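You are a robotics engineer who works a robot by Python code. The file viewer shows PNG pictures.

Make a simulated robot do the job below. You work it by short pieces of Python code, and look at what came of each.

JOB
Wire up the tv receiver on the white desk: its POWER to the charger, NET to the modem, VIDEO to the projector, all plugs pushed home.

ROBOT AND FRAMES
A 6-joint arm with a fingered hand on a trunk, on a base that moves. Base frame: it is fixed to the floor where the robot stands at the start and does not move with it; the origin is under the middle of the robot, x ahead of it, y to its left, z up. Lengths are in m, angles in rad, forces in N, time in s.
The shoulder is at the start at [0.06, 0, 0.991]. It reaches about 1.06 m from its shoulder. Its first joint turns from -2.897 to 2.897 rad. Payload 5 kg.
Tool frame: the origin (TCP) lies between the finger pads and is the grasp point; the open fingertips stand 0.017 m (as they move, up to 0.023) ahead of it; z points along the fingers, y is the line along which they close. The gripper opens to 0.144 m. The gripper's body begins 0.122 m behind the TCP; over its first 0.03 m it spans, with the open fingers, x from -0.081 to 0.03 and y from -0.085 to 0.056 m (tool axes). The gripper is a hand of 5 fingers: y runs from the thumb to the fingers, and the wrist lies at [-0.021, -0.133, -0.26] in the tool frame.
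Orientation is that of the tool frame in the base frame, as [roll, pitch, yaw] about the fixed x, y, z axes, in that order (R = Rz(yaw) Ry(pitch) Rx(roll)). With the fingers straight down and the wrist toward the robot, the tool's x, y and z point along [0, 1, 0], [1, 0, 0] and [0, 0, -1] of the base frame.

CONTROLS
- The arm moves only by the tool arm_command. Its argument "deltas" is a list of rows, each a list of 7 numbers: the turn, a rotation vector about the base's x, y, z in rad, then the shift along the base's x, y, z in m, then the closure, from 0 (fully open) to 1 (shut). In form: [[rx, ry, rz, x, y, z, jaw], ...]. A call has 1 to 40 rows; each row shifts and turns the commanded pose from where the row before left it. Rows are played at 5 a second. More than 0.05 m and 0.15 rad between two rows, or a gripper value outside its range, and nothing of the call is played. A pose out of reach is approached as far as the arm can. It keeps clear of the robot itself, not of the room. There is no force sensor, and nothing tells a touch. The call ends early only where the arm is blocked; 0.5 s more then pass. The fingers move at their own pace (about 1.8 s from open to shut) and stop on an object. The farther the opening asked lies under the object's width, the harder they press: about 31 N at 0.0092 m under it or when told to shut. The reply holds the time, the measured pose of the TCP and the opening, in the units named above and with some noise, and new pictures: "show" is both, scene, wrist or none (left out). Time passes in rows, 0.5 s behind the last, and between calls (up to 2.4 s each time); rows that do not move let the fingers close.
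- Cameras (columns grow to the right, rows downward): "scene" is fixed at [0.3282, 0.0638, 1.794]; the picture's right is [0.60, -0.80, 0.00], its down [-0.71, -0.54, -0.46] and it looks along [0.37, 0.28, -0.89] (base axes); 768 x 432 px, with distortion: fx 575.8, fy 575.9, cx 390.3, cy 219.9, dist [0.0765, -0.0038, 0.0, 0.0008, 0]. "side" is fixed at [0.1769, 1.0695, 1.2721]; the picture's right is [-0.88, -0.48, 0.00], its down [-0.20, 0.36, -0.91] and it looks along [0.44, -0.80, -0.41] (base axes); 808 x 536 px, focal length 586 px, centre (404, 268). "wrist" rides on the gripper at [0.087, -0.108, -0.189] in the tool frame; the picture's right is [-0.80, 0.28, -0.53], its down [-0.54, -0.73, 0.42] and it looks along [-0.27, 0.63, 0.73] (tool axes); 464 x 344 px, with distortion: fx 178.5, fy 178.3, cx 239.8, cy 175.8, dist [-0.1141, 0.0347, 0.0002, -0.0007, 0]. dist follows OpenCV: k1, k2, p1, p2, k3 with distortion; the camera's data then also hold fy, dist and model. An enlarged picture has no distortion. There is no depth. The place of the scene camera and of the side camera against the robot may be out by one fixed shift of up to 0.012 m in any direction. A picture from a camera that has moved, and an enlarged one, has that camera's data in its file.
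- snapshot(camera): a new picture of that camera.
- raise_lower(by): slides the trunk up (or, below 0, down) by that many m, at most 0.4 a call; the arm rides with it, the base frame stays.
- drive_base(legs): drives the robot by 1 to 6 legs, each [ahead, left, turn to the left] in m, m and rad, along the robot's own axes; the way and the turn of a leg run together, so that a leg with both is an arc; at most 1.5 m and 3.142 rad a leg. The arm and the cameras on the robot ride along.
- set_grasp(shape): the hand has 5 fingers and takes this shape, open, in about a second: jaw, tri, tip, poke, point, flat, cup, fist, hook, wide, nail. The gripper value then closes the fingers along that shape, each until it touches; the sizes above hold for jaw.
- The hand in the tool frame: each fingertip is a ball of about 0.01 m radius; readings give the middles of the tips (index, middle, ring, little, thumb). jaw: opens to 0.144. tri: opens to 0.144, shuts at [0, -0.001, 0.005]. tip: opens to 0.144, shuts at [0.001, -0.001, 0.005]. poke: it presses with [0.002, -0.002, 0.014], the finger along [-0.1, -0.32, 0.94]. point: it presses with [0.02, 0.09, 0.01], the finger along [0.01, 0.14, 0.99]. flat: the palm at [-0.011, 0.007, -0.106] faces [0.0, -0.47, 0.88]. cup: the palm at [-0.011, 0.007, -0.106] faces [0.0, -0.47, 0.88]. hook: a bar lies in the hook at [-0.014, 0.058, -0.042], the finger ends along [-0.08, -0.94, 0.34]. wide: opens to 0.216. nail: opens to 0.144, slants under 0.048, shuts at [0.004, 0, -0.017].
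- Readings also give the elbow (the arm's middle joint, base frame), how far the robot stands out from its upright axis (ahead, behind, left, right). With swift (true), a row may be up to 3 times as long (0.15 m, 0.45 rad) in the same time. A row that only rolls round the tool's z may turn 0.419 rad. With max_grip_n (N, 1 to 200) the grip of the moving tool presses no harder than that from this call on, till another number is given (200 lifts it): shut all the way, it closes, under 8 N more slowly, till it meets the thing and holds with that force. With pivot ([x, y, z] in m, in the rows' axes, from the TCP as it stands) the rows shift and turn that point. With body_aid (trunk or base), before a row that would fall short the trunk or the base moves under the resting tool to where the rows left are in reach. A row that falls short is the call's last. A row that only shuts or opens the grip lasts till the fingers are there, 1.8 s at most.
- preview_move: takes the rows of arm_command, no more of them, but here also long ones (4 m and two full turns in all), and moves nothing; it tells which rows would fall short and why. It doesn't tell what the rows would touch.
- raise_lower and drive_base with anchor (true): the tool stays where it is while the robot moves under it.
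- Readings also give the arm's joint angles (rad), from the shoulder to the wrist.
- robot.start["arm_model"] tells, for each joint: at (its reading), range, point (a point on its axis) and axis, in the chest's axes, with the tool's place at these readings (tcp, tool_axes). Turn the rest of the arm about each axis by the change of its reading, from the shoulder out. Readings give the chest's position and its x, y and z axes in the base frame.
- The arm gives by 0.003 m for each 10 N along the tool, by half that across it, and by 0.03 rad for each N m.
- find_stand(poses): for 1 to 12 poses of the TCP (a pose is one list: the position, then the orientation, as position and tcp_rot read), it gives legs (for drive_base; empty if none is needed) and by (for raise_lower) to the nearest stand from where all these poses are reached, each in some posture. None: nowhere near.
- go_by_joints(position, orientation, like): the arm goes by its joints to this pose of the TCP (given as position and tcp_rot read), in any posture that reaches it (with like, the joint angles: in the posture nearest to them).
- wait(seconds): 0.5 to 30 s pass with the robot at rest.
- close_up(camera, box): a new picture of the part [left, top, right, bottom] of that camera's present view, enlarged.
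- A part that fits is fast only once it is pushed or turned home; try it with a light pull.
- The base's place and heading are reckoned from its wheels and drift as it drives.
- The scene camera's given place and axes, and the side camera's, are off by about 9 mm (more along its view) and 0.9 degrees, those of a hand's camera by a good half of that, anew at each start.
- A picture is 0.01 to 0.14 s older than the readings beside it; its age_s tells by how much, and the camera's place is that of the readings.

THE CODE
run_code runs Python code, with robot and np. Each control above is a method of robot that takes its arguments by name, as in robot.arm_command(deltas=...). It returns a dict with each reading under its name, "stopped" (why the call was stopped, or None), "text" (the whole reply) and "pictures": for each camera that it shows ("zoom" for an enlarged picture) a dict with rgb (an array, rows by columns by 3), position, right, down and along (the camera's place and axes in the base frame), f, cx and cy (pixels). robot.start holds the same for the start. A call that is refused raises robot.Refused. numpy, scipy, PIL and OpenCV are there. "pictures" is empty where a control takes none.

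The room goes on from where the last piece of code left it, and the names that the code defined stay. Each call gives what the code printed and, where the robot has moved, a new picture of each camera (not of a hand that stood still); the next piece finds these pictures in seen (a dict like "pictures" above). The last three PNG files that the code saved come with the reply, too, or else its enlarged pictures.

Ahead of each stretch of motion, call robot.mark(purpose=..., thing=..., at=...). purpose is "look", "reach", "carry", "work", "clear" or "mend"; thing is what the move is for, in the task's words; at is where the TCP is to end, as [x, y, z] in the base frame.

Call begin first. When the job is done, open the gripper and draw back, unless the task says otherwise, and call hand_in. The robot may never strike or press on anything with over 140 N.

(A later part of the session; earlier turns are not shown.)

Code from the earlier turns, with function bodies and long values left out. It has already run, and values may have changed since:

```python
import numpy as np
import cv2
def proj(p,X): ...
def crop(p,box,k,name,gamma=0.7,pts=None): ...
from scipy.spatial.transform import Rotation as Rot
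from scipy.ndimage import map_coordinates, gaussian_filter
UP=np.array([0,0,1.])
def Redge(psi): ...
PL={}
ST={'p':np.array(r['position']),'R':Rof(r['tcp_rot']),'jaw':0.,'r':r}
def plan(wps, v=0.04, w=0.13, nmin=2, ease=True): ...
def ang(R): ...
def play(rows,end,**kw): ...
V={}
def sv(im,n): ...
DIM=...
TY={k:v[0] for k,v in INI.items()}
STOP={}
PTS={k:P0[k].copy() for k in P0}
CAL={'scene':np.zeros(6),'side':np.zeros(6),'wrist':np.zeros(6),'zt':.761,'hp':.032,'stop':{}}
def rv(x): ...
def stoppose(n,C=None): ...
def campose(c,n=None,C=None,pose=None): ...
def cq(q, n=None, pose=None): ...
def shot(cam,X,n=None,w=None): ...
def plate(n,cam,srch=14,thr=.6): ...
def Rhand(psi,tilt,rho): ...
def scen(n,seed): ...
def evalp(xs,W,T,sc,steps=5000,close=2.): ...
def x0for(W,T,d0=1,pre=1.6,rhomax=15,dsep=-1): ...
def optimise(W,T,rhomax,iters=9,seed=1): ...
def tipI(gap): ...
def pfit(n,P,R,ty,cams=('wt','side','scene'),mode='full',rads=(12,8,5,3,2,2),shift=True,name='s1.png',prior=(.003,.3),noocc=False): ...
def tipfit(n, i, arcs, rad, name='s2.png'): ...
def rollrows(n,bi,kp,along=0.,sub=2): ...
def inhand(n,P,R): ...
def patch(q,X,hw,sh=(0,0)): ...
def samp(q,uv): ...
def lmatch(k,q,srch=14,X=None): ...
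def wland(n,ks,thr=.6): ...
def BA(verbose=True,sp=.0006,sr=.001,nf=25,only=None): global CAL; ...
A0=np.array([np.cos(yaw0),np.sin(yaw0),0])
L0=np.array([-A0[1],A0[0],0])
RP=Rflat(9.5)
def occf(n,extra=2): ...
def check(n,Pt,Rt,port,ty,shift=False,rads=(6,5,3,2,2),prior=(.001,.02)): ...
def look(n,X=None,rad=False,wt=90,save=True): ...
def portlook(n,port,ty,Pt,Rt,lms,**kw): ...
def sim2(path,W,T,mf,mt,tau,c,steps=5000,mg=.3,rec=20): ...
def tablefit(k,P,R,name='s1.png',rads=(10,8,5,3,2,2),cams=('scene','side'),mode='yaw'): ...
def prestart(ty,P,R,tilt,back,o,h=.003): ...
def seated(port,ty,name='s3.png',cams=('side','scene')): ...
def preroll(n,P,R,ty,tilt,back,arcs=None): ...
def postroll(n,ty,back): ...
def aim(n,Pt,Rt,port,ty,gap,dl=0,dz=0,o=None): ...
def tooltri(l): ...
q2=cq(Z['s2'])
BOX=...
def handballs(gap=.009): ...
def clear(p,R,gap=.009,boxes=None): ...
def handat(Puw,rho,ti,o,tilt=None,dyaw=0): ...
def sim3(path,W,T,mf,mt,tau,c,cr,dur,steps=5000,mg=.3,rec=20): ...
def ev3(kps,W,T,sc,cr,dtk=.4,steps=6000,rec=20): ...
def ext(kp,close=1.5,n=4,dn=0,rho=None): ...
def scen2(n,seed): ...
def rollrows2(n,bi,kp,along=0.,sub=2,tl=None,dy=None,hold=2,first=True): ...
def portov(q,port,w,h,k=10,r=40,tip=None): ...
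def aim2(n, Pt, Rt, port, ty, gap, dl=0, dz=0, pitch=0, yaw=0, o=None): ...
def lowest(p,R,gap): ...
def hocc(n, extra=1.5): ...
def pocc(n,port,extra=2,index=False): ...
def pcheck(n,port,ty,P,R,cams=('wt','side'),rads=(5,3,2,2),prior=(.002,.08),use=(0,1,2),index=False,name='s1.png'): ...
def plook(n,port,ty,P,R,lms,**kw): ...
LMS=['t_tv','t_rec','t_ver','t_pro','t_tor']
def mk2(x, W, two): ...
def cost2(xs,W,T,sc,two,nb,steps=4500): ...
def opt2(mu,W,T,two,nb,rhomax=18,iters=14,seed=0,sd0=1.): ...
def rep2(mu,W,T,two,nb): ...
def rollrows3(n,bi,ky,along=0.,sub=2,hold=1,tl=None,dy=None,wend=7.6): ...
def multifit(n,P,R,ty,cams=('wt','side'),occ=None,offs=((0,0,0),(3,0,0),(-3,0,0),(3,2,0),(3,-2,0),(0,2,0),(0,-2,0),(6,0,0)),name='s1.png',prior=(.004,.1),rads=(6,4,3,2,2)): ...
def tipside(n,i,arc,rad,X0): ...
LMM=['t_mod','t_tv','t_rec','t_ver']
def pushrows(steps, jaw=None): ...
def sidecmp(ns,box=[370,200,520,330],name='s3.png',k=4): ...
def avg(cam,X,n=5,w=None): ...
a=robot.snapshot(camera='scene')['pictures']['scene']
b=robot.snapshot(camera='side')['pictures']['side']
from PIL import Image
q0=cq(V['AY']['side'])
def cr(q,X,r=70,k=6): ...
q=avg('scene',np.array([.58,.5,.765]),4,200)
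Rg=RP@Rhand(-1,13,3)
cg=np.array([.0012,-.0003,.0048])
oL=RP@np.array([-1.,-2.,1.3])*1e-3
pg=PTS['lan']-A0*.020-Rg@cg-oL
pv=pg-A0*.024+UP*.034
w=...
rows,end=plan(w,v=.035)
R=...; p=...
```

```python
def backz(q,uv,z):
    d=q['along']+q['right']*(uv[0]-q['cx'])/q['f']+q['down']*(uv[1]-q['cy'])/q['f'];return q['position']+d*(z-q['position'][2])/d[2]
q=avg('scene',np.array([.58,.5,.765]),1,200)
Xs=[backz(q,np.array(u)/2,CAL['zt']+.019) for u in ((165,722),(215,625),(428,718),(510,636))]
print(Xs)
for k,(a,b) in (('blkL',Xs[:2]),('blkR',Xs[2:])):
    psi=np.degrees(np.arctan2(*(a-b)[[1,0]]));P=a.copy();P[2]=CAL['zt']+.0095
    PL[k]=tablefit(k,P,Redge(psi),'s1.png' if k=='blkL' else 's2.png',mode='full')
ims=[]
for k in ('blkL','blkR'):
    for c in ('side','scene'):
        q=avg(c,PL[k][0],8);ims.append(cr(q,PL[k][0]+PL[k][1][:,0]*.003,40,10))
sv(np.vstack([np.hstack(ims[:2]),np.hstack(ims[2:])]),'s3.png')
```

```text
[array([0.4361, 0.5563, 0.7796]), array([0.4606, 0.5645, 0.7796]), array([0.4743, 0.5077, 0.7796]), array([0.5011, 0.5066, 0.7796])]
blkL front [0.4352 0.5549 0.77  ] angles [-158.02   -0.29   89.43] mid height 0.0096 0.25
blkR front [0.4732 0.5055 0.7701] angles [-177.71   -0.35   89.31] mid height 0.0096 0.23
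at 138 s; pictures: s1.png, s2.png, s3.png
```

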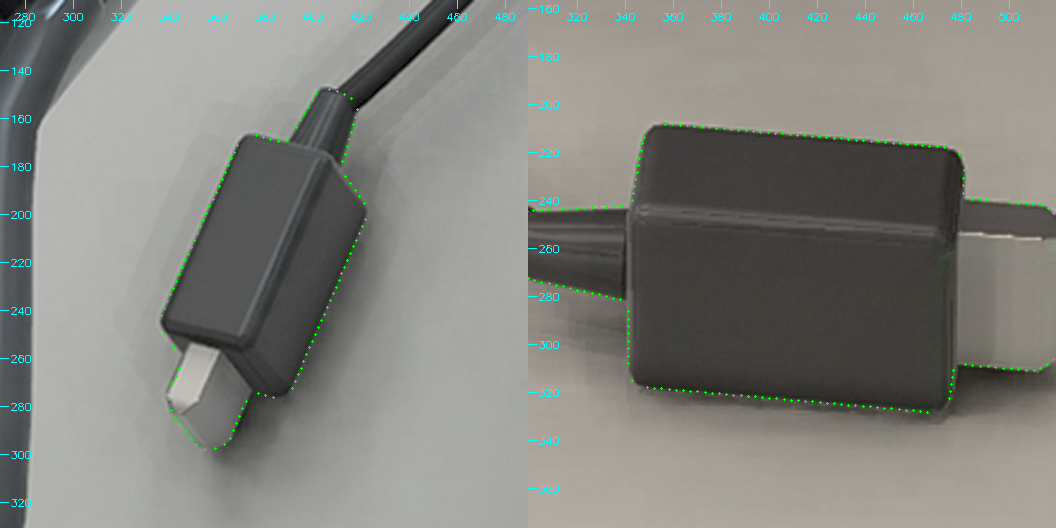

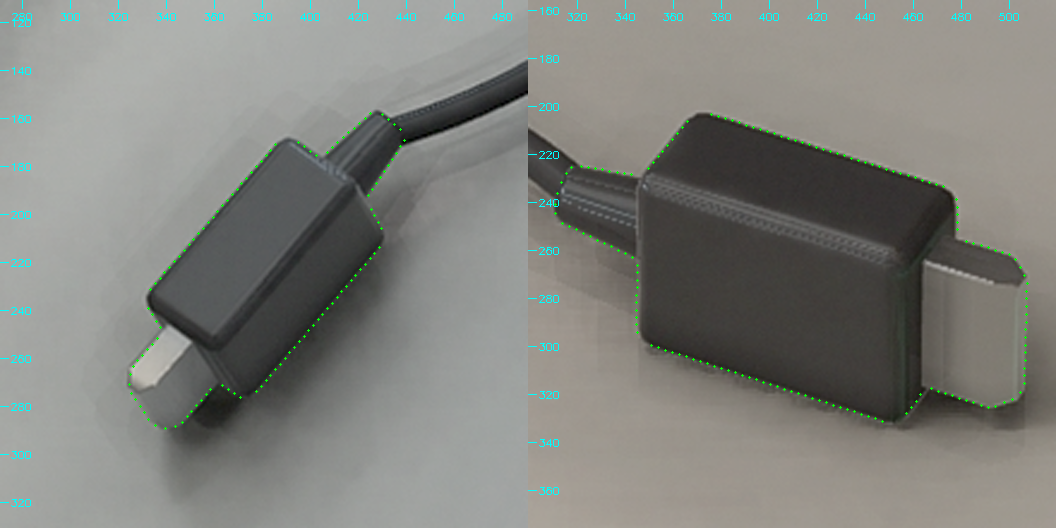

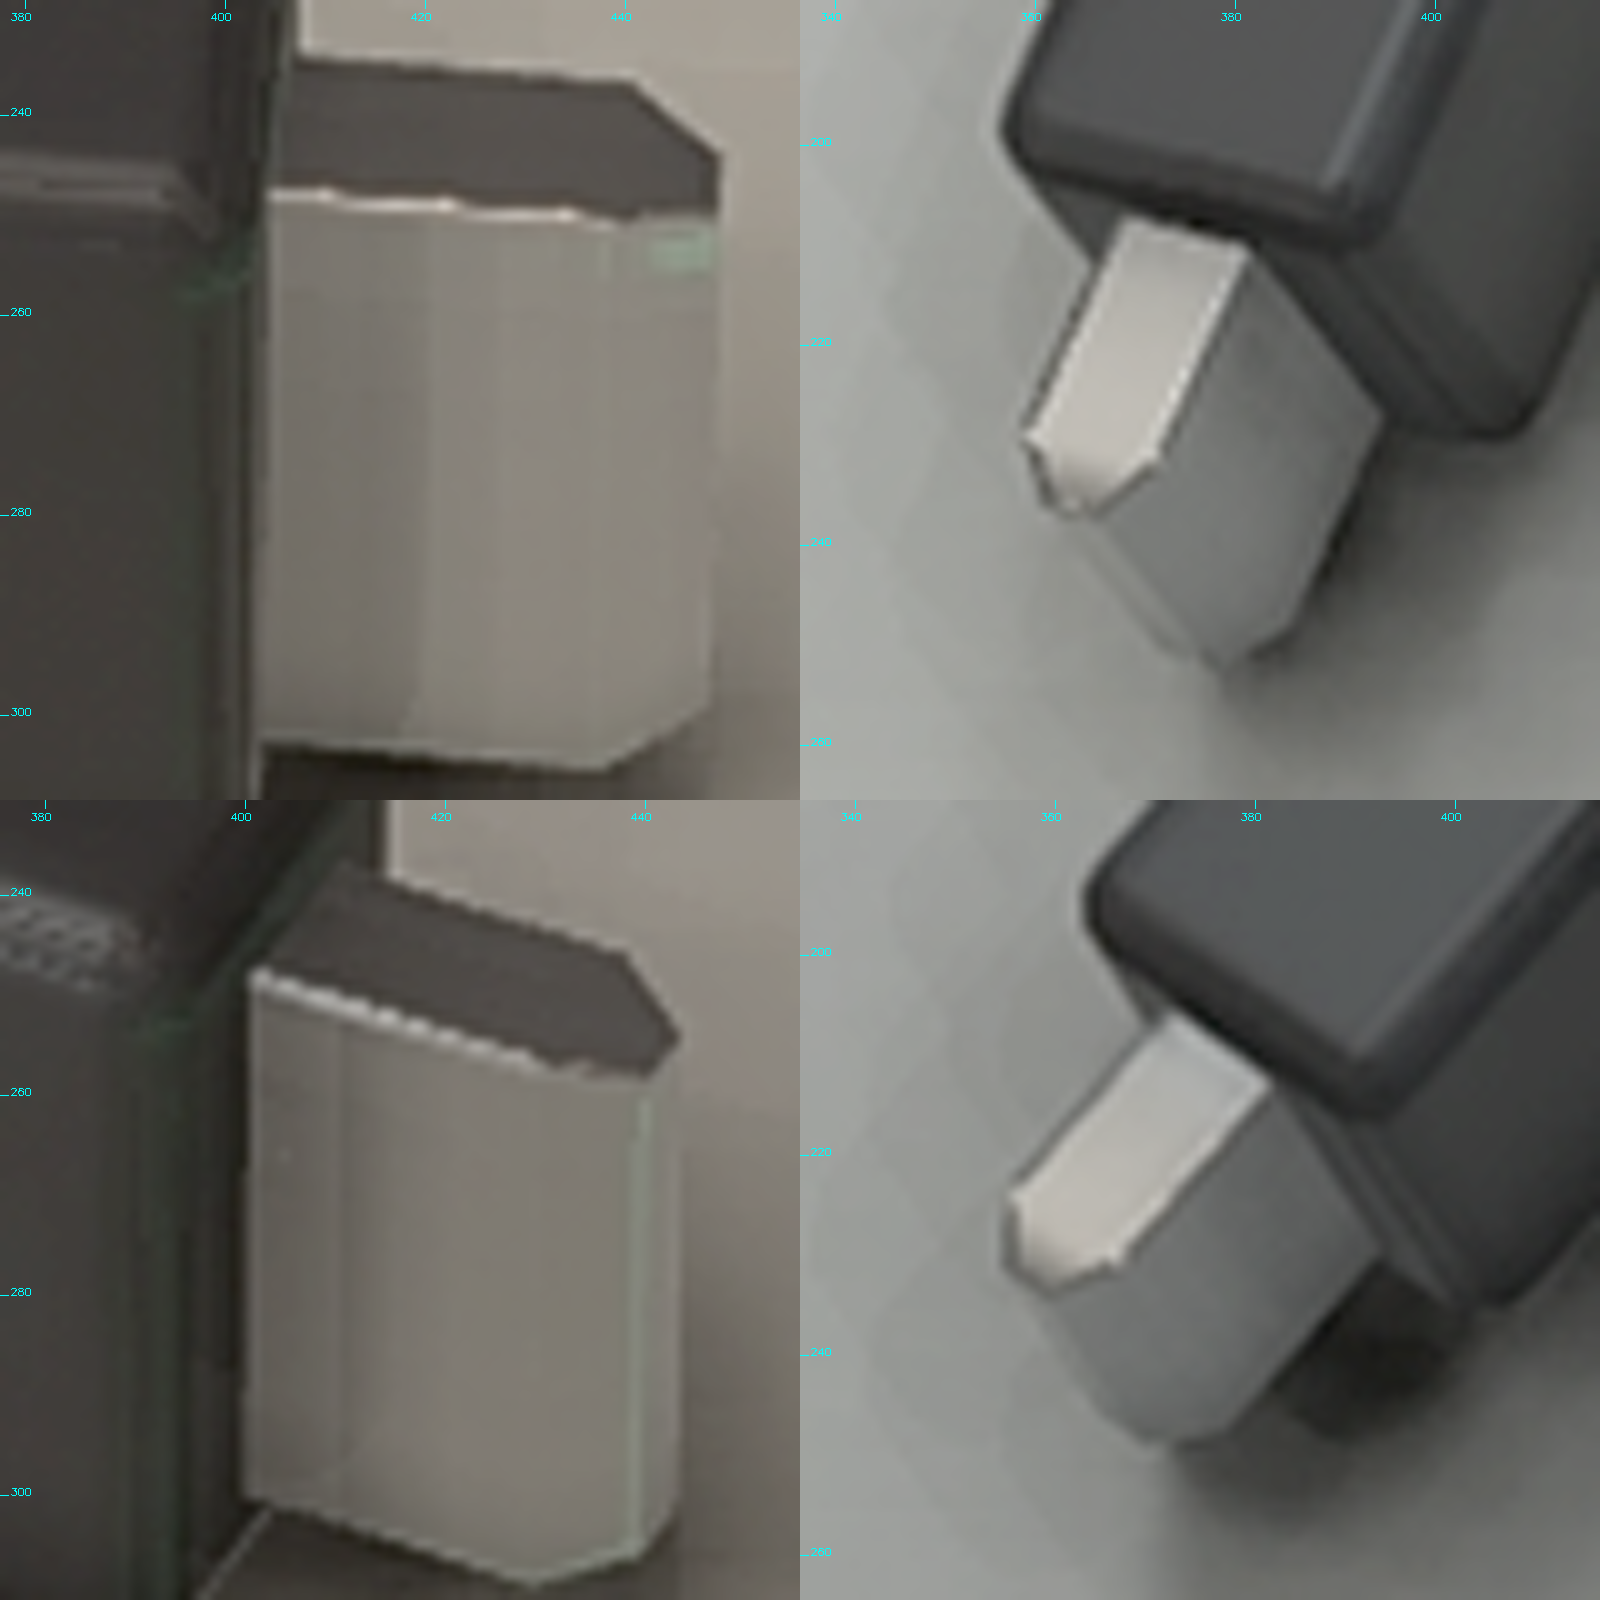

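```python
robot.mark(purpose='reach',thing='yellow plug in the modem',at=pv.tolist())
r=play(rows,end)
D=look('BI',X=PTS['lan']-A0*.01,wt=78,save=False)
o,Rc=campose('wrist','BI');print('camera (in,left,up)',(RP.T@(o-PTS['lan'])*1e3).round(1))
qq=[shot('wrist',PTS['lan'],'BI',78) for i in range(6)];q=dict(qq[0]);q['rgb']=np.mean([x['rgb'] for x in qq],0).round().astype(np.uint8)
sv(cr(q,PTS['lan'],70,8),'s1.png')
```

```text
t 140.5 rows 12 pos [0.7258, 0.6059, 0.831] err mm [-1.  -2.   1.2] rot err deg [-0.01  0.09 -0.14] open 0.0242 
 tips [0.0009, 0.0199, 0.006] [-0.0002, -0.0228, 0.0038] q [-0.595, 0.593, 0.0, 1.265, -1.269, 1.775, 1.686]
stop BI cmd [0.7268 0.6079 0.8298] read-cmd [-1.  -2.   1.2] cam-cmd [-1.5 -2.1  1.7] rot read [-0.01  0.09 -0.14] cam [ 0.02  0.08 -0.18]
camera (in,left,up) [ -3.9 111.1 223.2]
at 140 s; pictures: scene, wrist, side, s1.png
```

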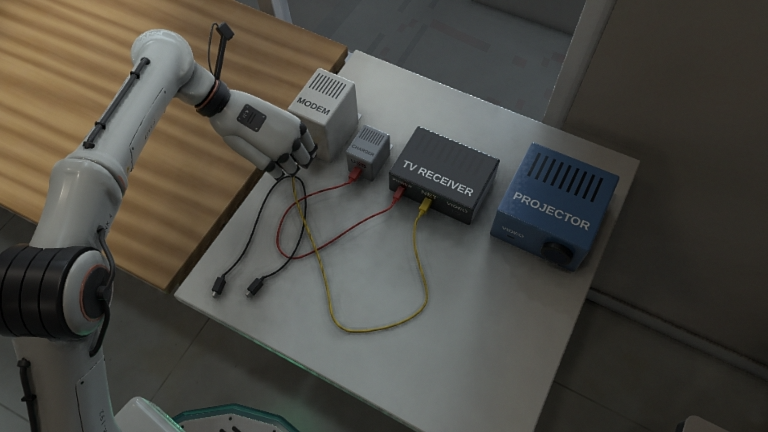

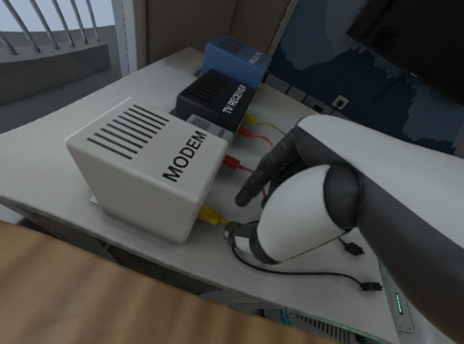

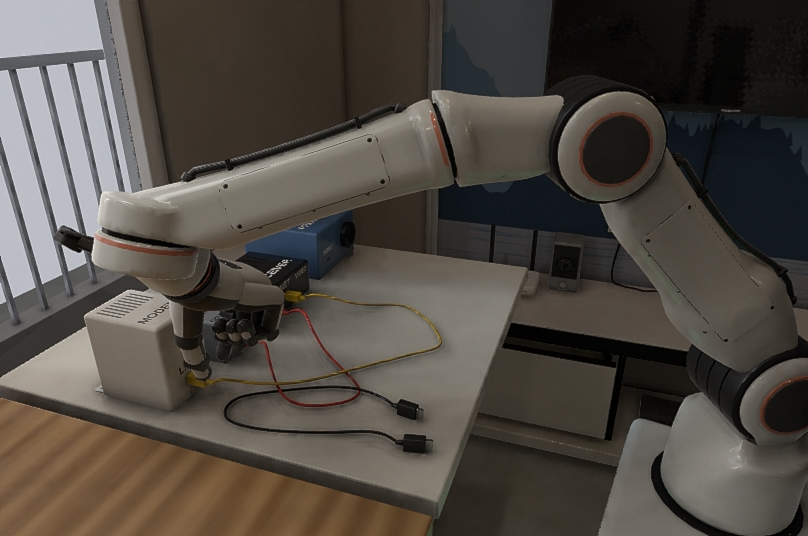

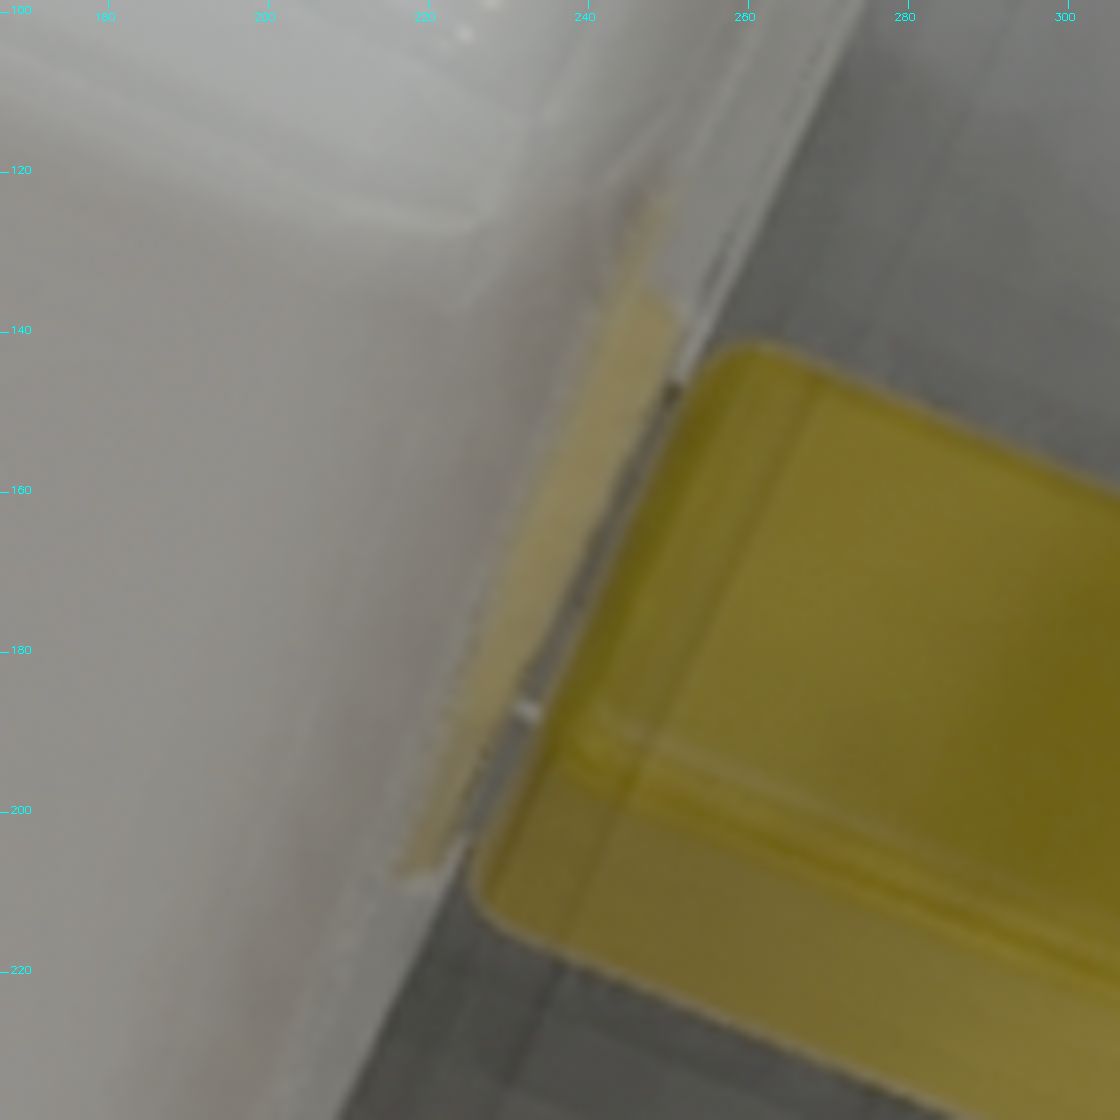

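```python
def wavg(n,X,k=8):
    qq=[shot('wrist',X,n,78) for i in range(k)];q=dict(qq[0]);q['rgb']=np.mean([x['rgb'] for x in qq],0).round().astype(np.uint8);return q
ims=[];WG={}
for k in ('lan','usb','pow','net'):
    q=wavg('BI',PTS[k]);WG[k]=q;ims.append(cr(q,PTS[k],36,11));print(k,(RP.T@(q['position']-PTS[k])*1e3).round(1),'mm/px',np.linalg.norm(q['position']-PTS[k])/q['f']*1e3)
sv(np.vstack([np.hstack(ims[:2]),np.hstack(ims[2:])]),'s1.png')
```

```text
lan [ -3.9 111.1 223.2] mm/px 0.24306131546366935
usb [ -4.1 220.9 223.4] mm/px 0.3007844644870704
pow [ -4.  318.  223.4] mm/px 0.37544544836006116
net [ -4.4 375.8 223.4] mm/px 0.4288287633489129
at 140 s; pictures: s1.png
```

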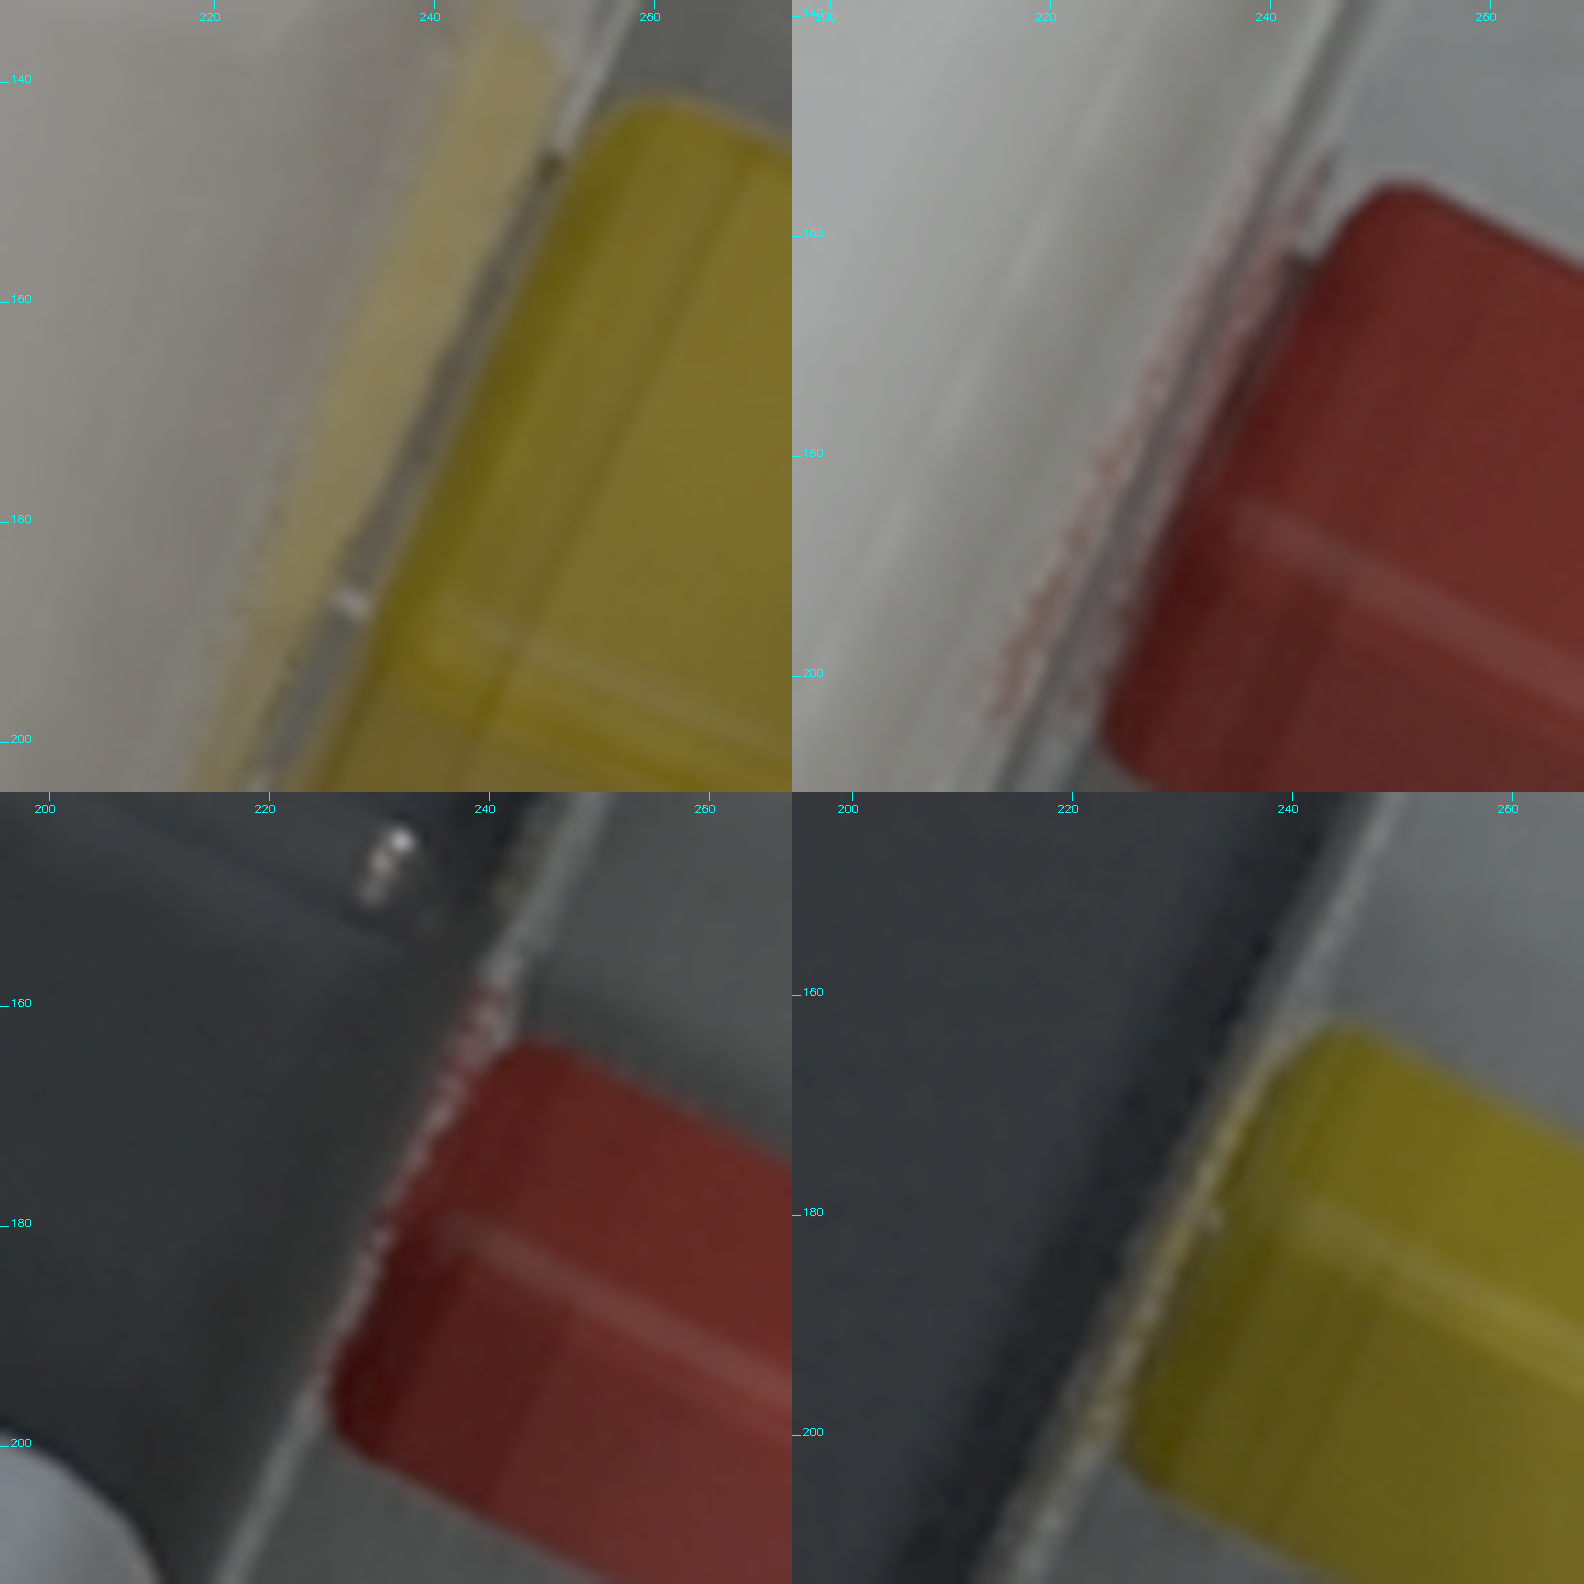

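```python
import matplotlib;matplotlib.use('Agg');import matplotlib.pyplot as plt
def gapim(q,port,ty,k=40):
    # picture of the plane through the tongue's top, axis to the right
    a=np.arange(-4,4,1/k)*1e-3;l=np.arange(14,-14,-1/k)*1e-3;AA,LL=np.meshgrid(a,l)
    X=PTS[port]+UP*DIM[ty][5]/2-AA.reshape(-1,1)*A0+LL.reshape(-1,1)*L0;uv=proj(q,X)
    im=np.stack([map_coordinates(q['rgb'][...,c].astype(float),[uv[:,1],uv[:,0]],order=3) for c in range(3)],-1).reshape(*AA.shape,3)
    im=(np.clip(im/255*1.4,0,1)**.7*255).astype(np.uint8).copy()
    for i in range(9): cv2.line(im,(i*k,0),(i*k,14),(0,255,255),1);cv2.line(im,(i*k,im.shape[0]//2),(i*k,im.shape[0]//2+8),(0,255,255),1)
    return im
sv(np.hstack([gapim(WG[k],k,t) for k,t in (('lan','yel'),('usb','redA'),('pow','redC'),('net','yel'))]),'s1.png')
q=avg('side',PTS['usb']-A0*.014,6);q2=avg('scene',PTS['usb']-A0*.014,6)
sv(np.hstack([cr(q,PTS['usb']-A0*.008,55,7),cr(q2,PTS['usb']-A0*.008,55,7)]),'s2.png')
```

```text
Traceback (most recent call last):
  File "code146", line 1, in <module>
    import matplotlib;matplotlib.use('Agg');import matplotlib.pyplot as plt
    ^^^^^^^^^^^^^^^^^
ModuleNotFoundError: No module named 'matplotlib'
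at 140 s; pictures: none, as the robot has not moved
```

```python
def gapim(q,port,ty,k=40):
    # picture of the plane through the tongue's top, axis to the right
    a=np.arange(-4,4,1/k)*1e-3;l=np.arange(14,-14,-1/k)*1e-3;AA,LL=np.meshgrid(a,l)
    X=PTS[port]+UP*DIM[ty][5]/2-AA.reshape(-1,1)*A0+LL.reshape(-1,1)*L0;uv=proj(q,X)
    im=np.stack([map_coordinates(q['rgb'][...,c].astype(float),[uv[:,1],uv[:,0]],order=3) for c in range(3)],-1).reshape(*AA.shape,3)
    im=(np.clip(im/255*1.4,0,1)**.7*255).astype(np.uint8).copy()
    for i in range(9): cv2.line(im,(i*k,0),(i*k,14),(0,255,255),1);cv2.line(im,(i*k,im.shape[0]//2),(i*k,im.shape[0]//2+8),(0,255,255),1)
    return im
sv(np.hstack([gapim(WG[k],k,t) for k,t in (('lan','yel'),('usb','redA'),('pow','redC'),('net','yel'))]),'s1.png')
q=avg('side',PTS['usb']-A0*.014,6);q2=avg('scene',PTS['usb']-A0*.014,6)
sv(np.hstack([cr(q,PTS['usb']-A0*.008,55,7),cr(q2,PTS['usb']-A0*.008,55,7)]),'s2.png')
```

```text
at 140 s; pictures: s1.png, s2.png
```

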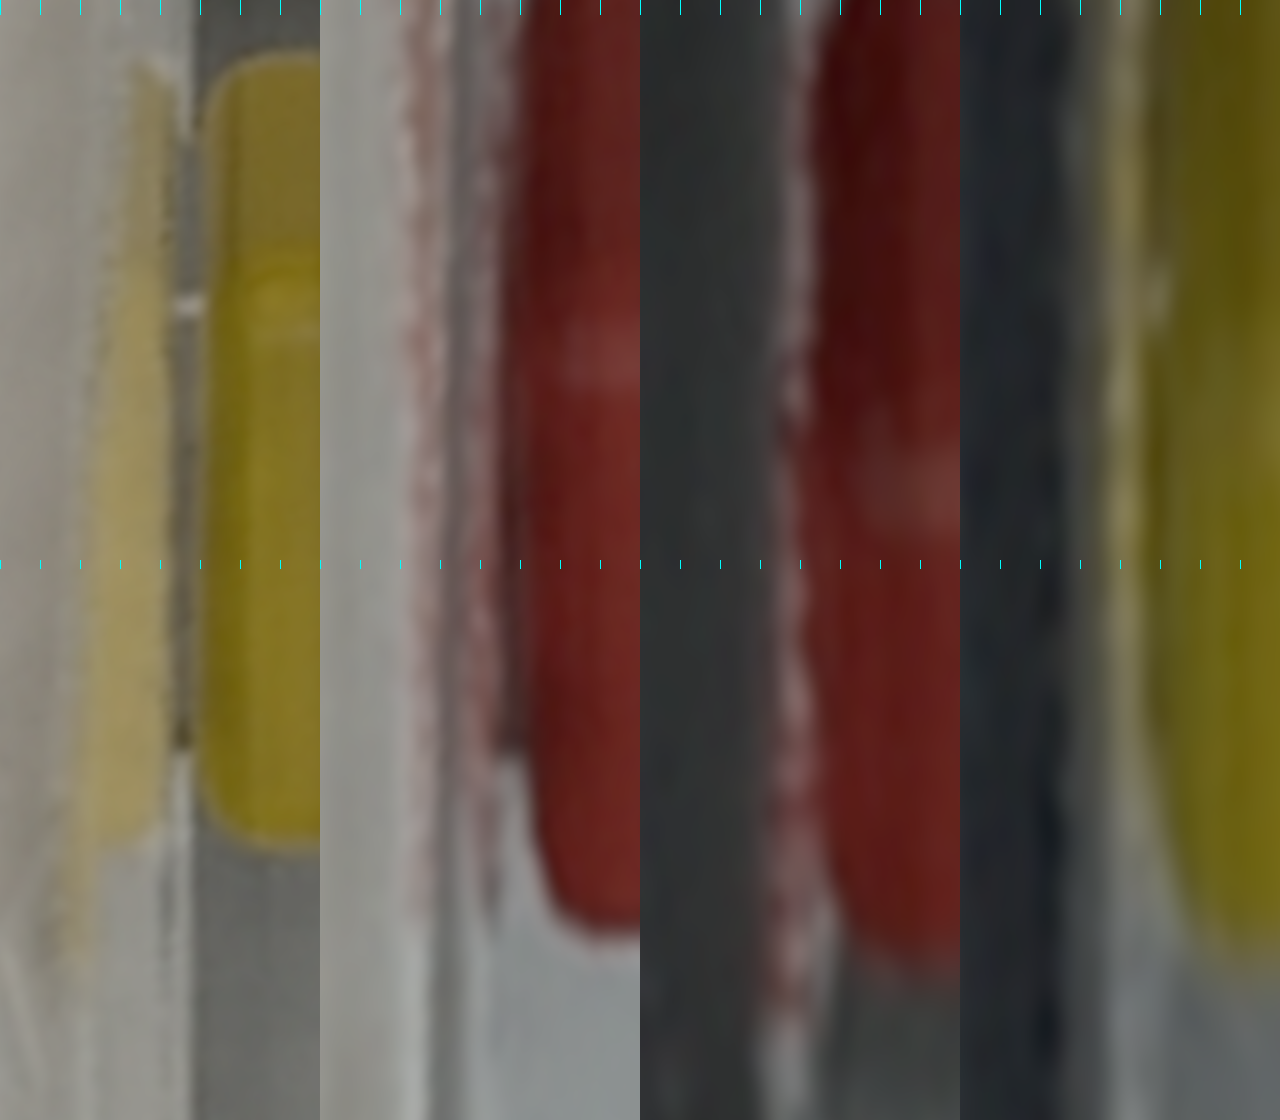

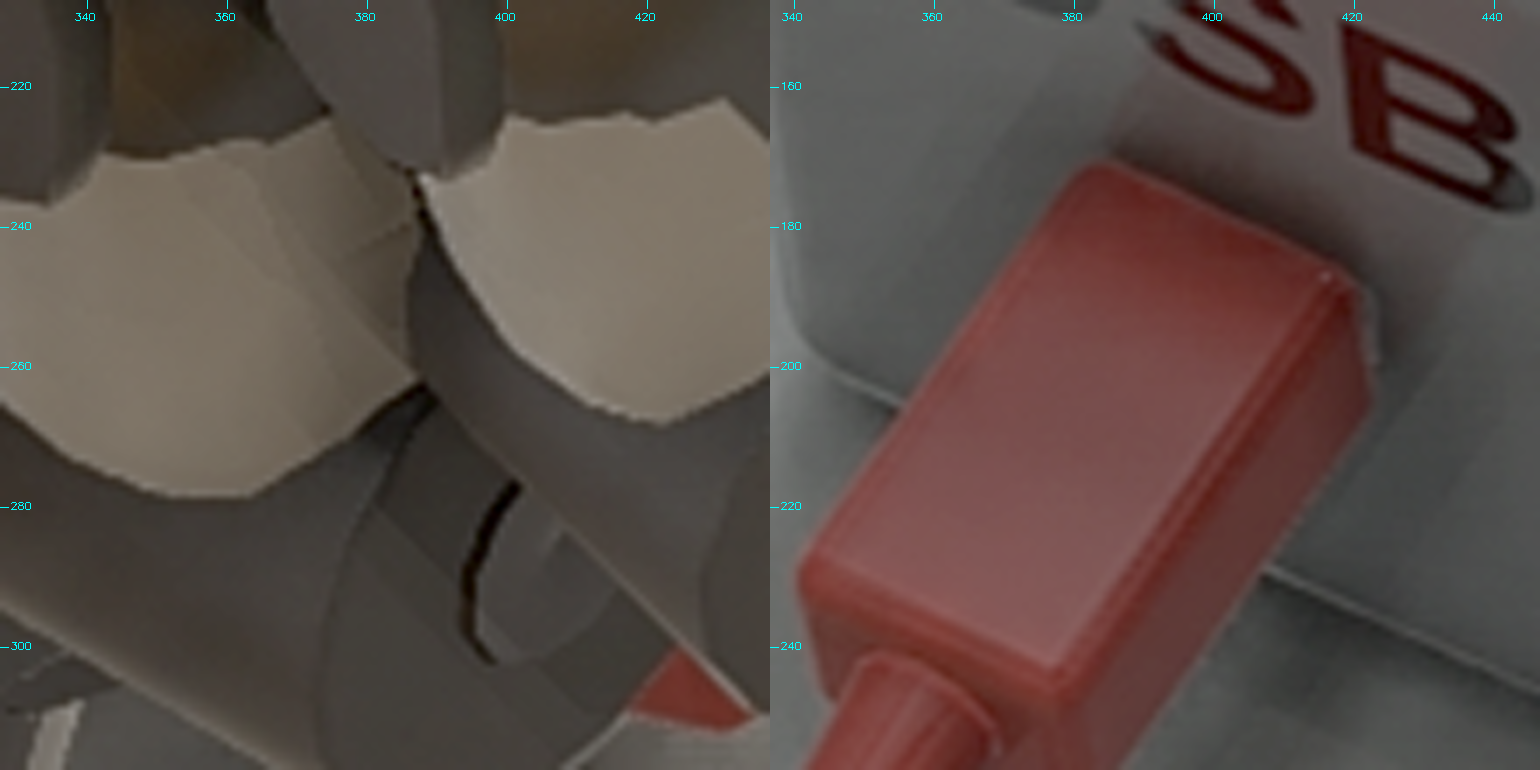

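```python
Rg=RP@Rhand(-2,13,3);pg=PTS['lan']-A0*.021-Rg@cg-oL+L0*.0008
rows,end=plan([(pg+UP*.014-A0*.004,Rg,None),(pg,Rg,None)],v=.02)
robot.mark(purpose='reach',thing='yellow plug in the modem',at=pg.tolist())
r=play(rows,end)
D=look('BJ',X=PTS['lan']-A0*.02,rad=True);wland('BJ',LMM,.55);plate('BJ','scene');BA(False,nf=10)
p,R=stoppose('BJ');print([(RP.T@(p+R@STOP['BJ']['tips'][i]-PTS['lan'])*1e3).round(1) for i in (0,4)])
for n in ('BC','BD','BH'):
    p,R=stoppose(n);print(n,[(RP.T@(p+R@STOP[n]['tips'][i]-PTS['net'])*1e3).round(1) for i in (0,4)])
```

```text
t 142.2 rows 6 pos [0.7483, 0.6112, 0.7962] err mm [-1.1 -1.4  0.4] rot err deg [-0.03  0.26 -0.17] open 0.0242 
 tips [0.0009, 0.0199, 0.006] [-0.0002, -0.0228, 0.0038] q [-0.581, 0.696, 0.0, 1.183, -1.262, 1.759, 1.709]
stop BJ cmd [0.7494 0.6126 0.7958] read-cmd [-1.1 -1.4  0.4] cam-cmd [-0.2 -2.8  1.5] rot read [-0.03  0.26 -0.17] cam [-0.05  0.35 -0.11]
BJ t_mod 0.83 [-2.6 -0.2]
BJ t_tv 0.92 [-1.   0.5]
BJ t_rec 0.94 [-0.9  0.5]
BJ t_ver 0.91 [-0.8  0.6]
plate BJ scene [-2.2   0.78] 0.97
[array([-21.6, -19. ,  -0.4]), array([-21.6,  23.8,  -0.8])]
BC [array([-22.2, -23.8,  -0.8]), array([-22.1,  22.1,  -1.2])]
BD [array([-18.8, -16.2,   0.3]), array([-20.7,  15.1,   0.1])]
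BH [array([-19. , -20.4,   0.4]), array([-15.6,  24. ,  -0.6])]
at 142 s; pictures: scene, wrist, side, s1.png, s2.png, s3.png
```

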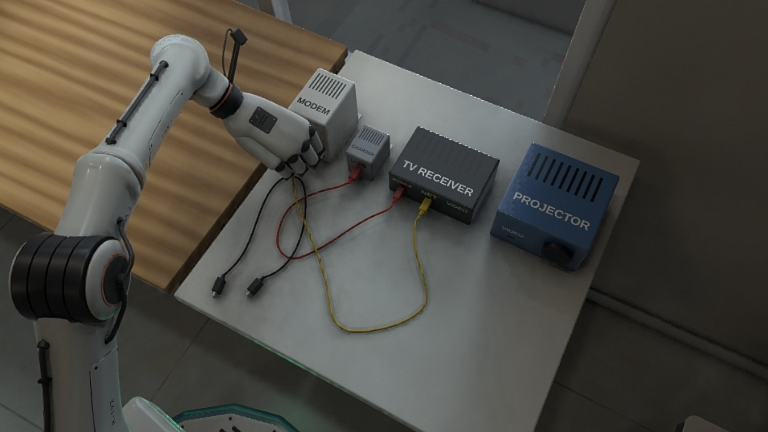

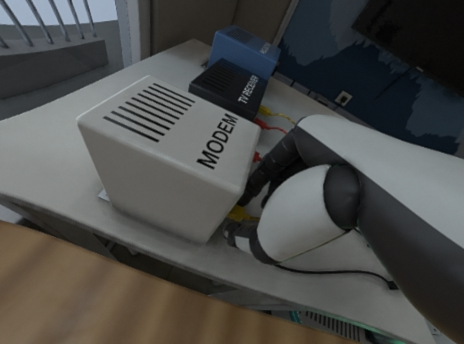

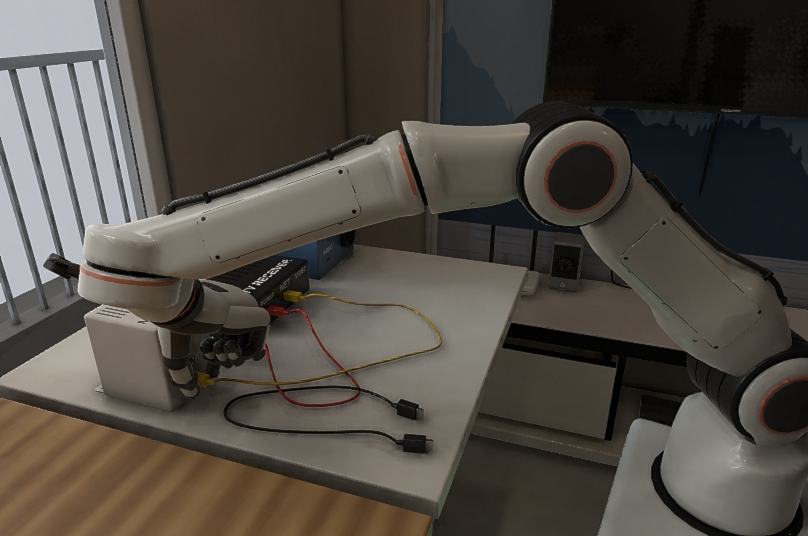

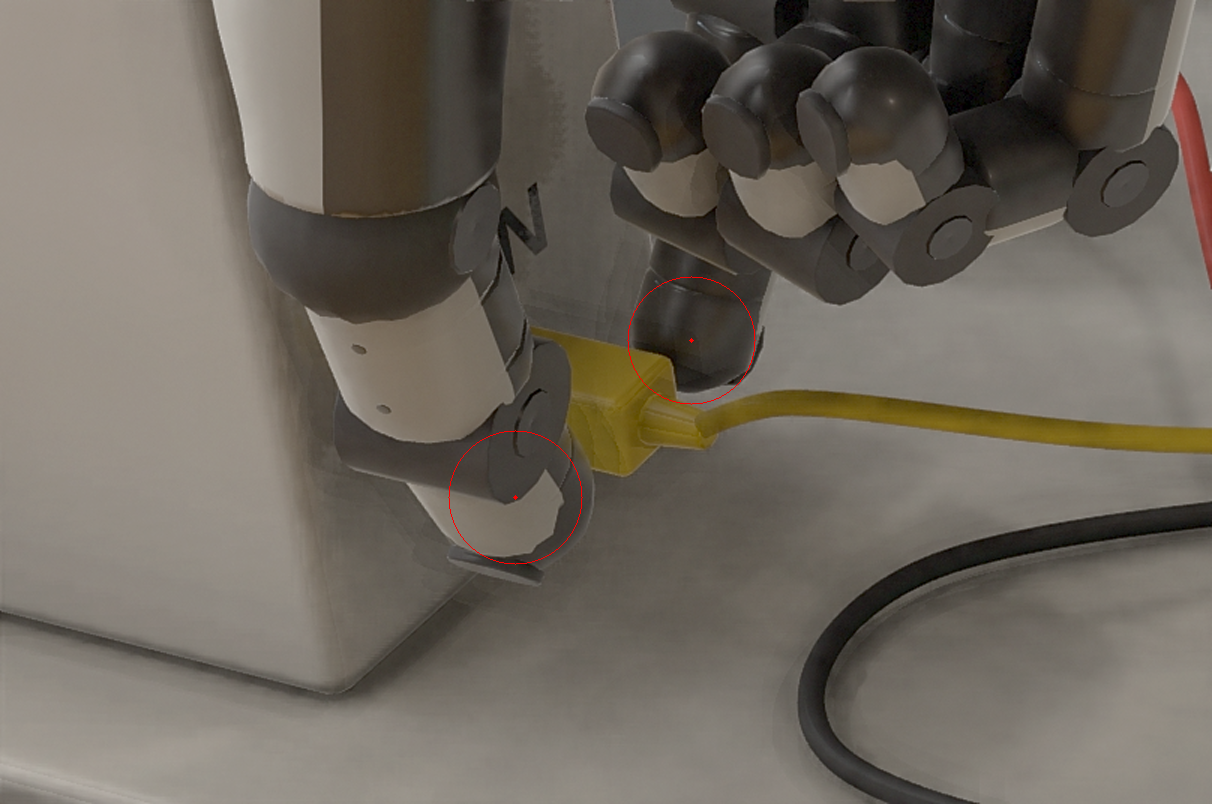

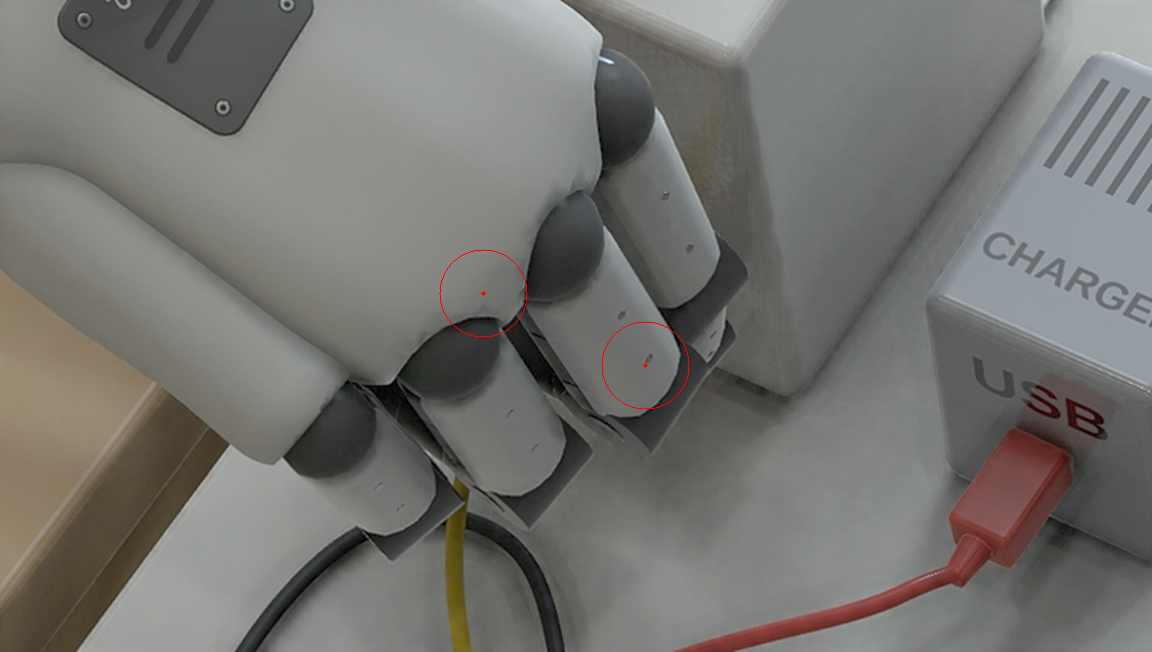

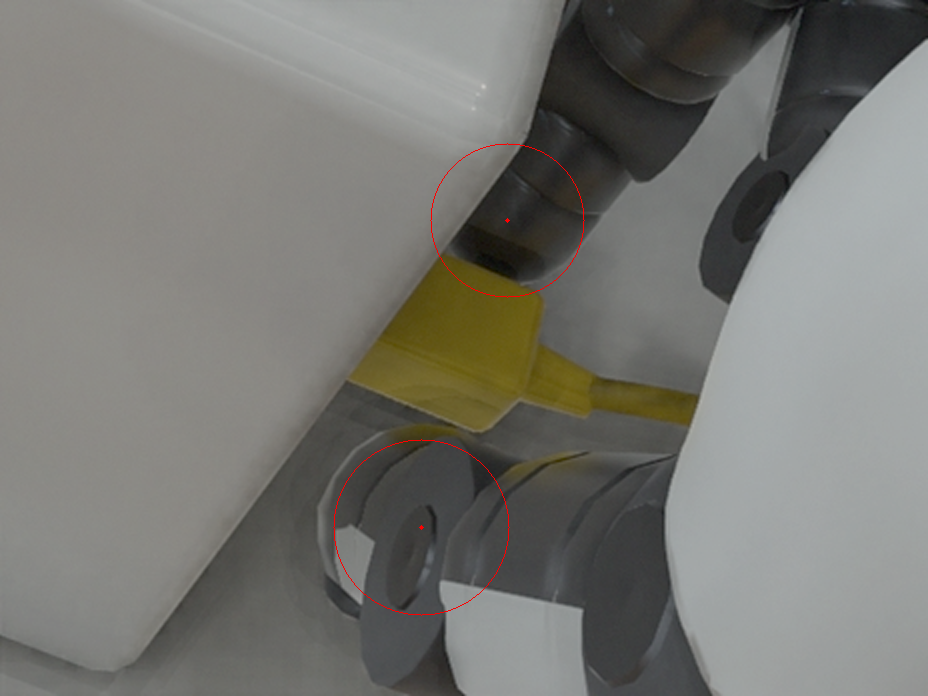

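```python
robot.mark(purpose='work',thing='yellow plug in the modem',at=(ST['p']+A0*.01).tolist())
r1,e1=pushrows([(0,-.7,.3,0,0)],jaw=1.);ST0=dict(ST);ST.update(p=e1[0],R=e1[1],jaw=1.)
r2,e2=pushrows([(0,0,0,0,0),(0,0,0,0,0),(2.5,0,0,-2.4,0),(5,0,0,-4.8,0),(7.5,0,0,-7.2,0),(9.5,0,0,-9.2,0),(9.5,0,0,-9.2,0)]);ST.update(ST0)
r=play(np.vstack([r1,r2]),e2)
D=look('BK',X=PTS['lan']-A0*.02,save=False);wland('BK',LMM,.55);plate('BK','scene');BA(False,nf=10)
p,R=stoppose('BK');print('true-cmd',(RP.T@(p-ST['p'])*1e3).round(1),[(RP.T@(p+R@STOP['BK']['tips'][i]-PTS['lan'])*1e3).round(1) for i in (0,4)])
sidecmp(['BJ','BK'],[370,200,520,330],'s3.png',6)
sv(np.hstack([cr(V[n]['wt'],PTS['lan']-A0*.02,90,4) for n in ('BJ','BK')]),'s1.png')
```

```text
t 144.3 rows 8 pos [0.7531, 0.6119, 0.7987] err mm [-5.8 -1.9  2.6] rot err deg [ 0.01  0.15 -0.08] open 0.0098 
 tips [0.0009, 0.0151, 0.0054] [-0.0047, -0.0136, 0.0027] q [-0.576, 0.81, 0.0, 0.993, -1.326, 1.974, 1.67]
stop BK cmd [0.7589 0.6138 0.7961] read-cmd [-5.8 -1.9  2.6] cam-cmd [-5.3 -2.8  2.4] rot read [ 0.01  0.15 -0.08] cam [ 0.06  0.28 -0.11]
BK t_mod 0.82 [-1.1 -2.3]
BK t_tv 0.93 [-0.6 -0.6]
BK t_rec 0.95 [-0.9 -0.4]
BK t_ver 0.92 [-0.7 -0.2]
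plate BK scene [-0.9   2.41] 0.96
true-cmd [-5.8 -0.9  1.4] [array([-19.4, -13.9,   0.5]), array([-19.8,  15.5,   0.4])]
at 144 s; pictures: scene, wrist, side, s3.png, s1.png
```

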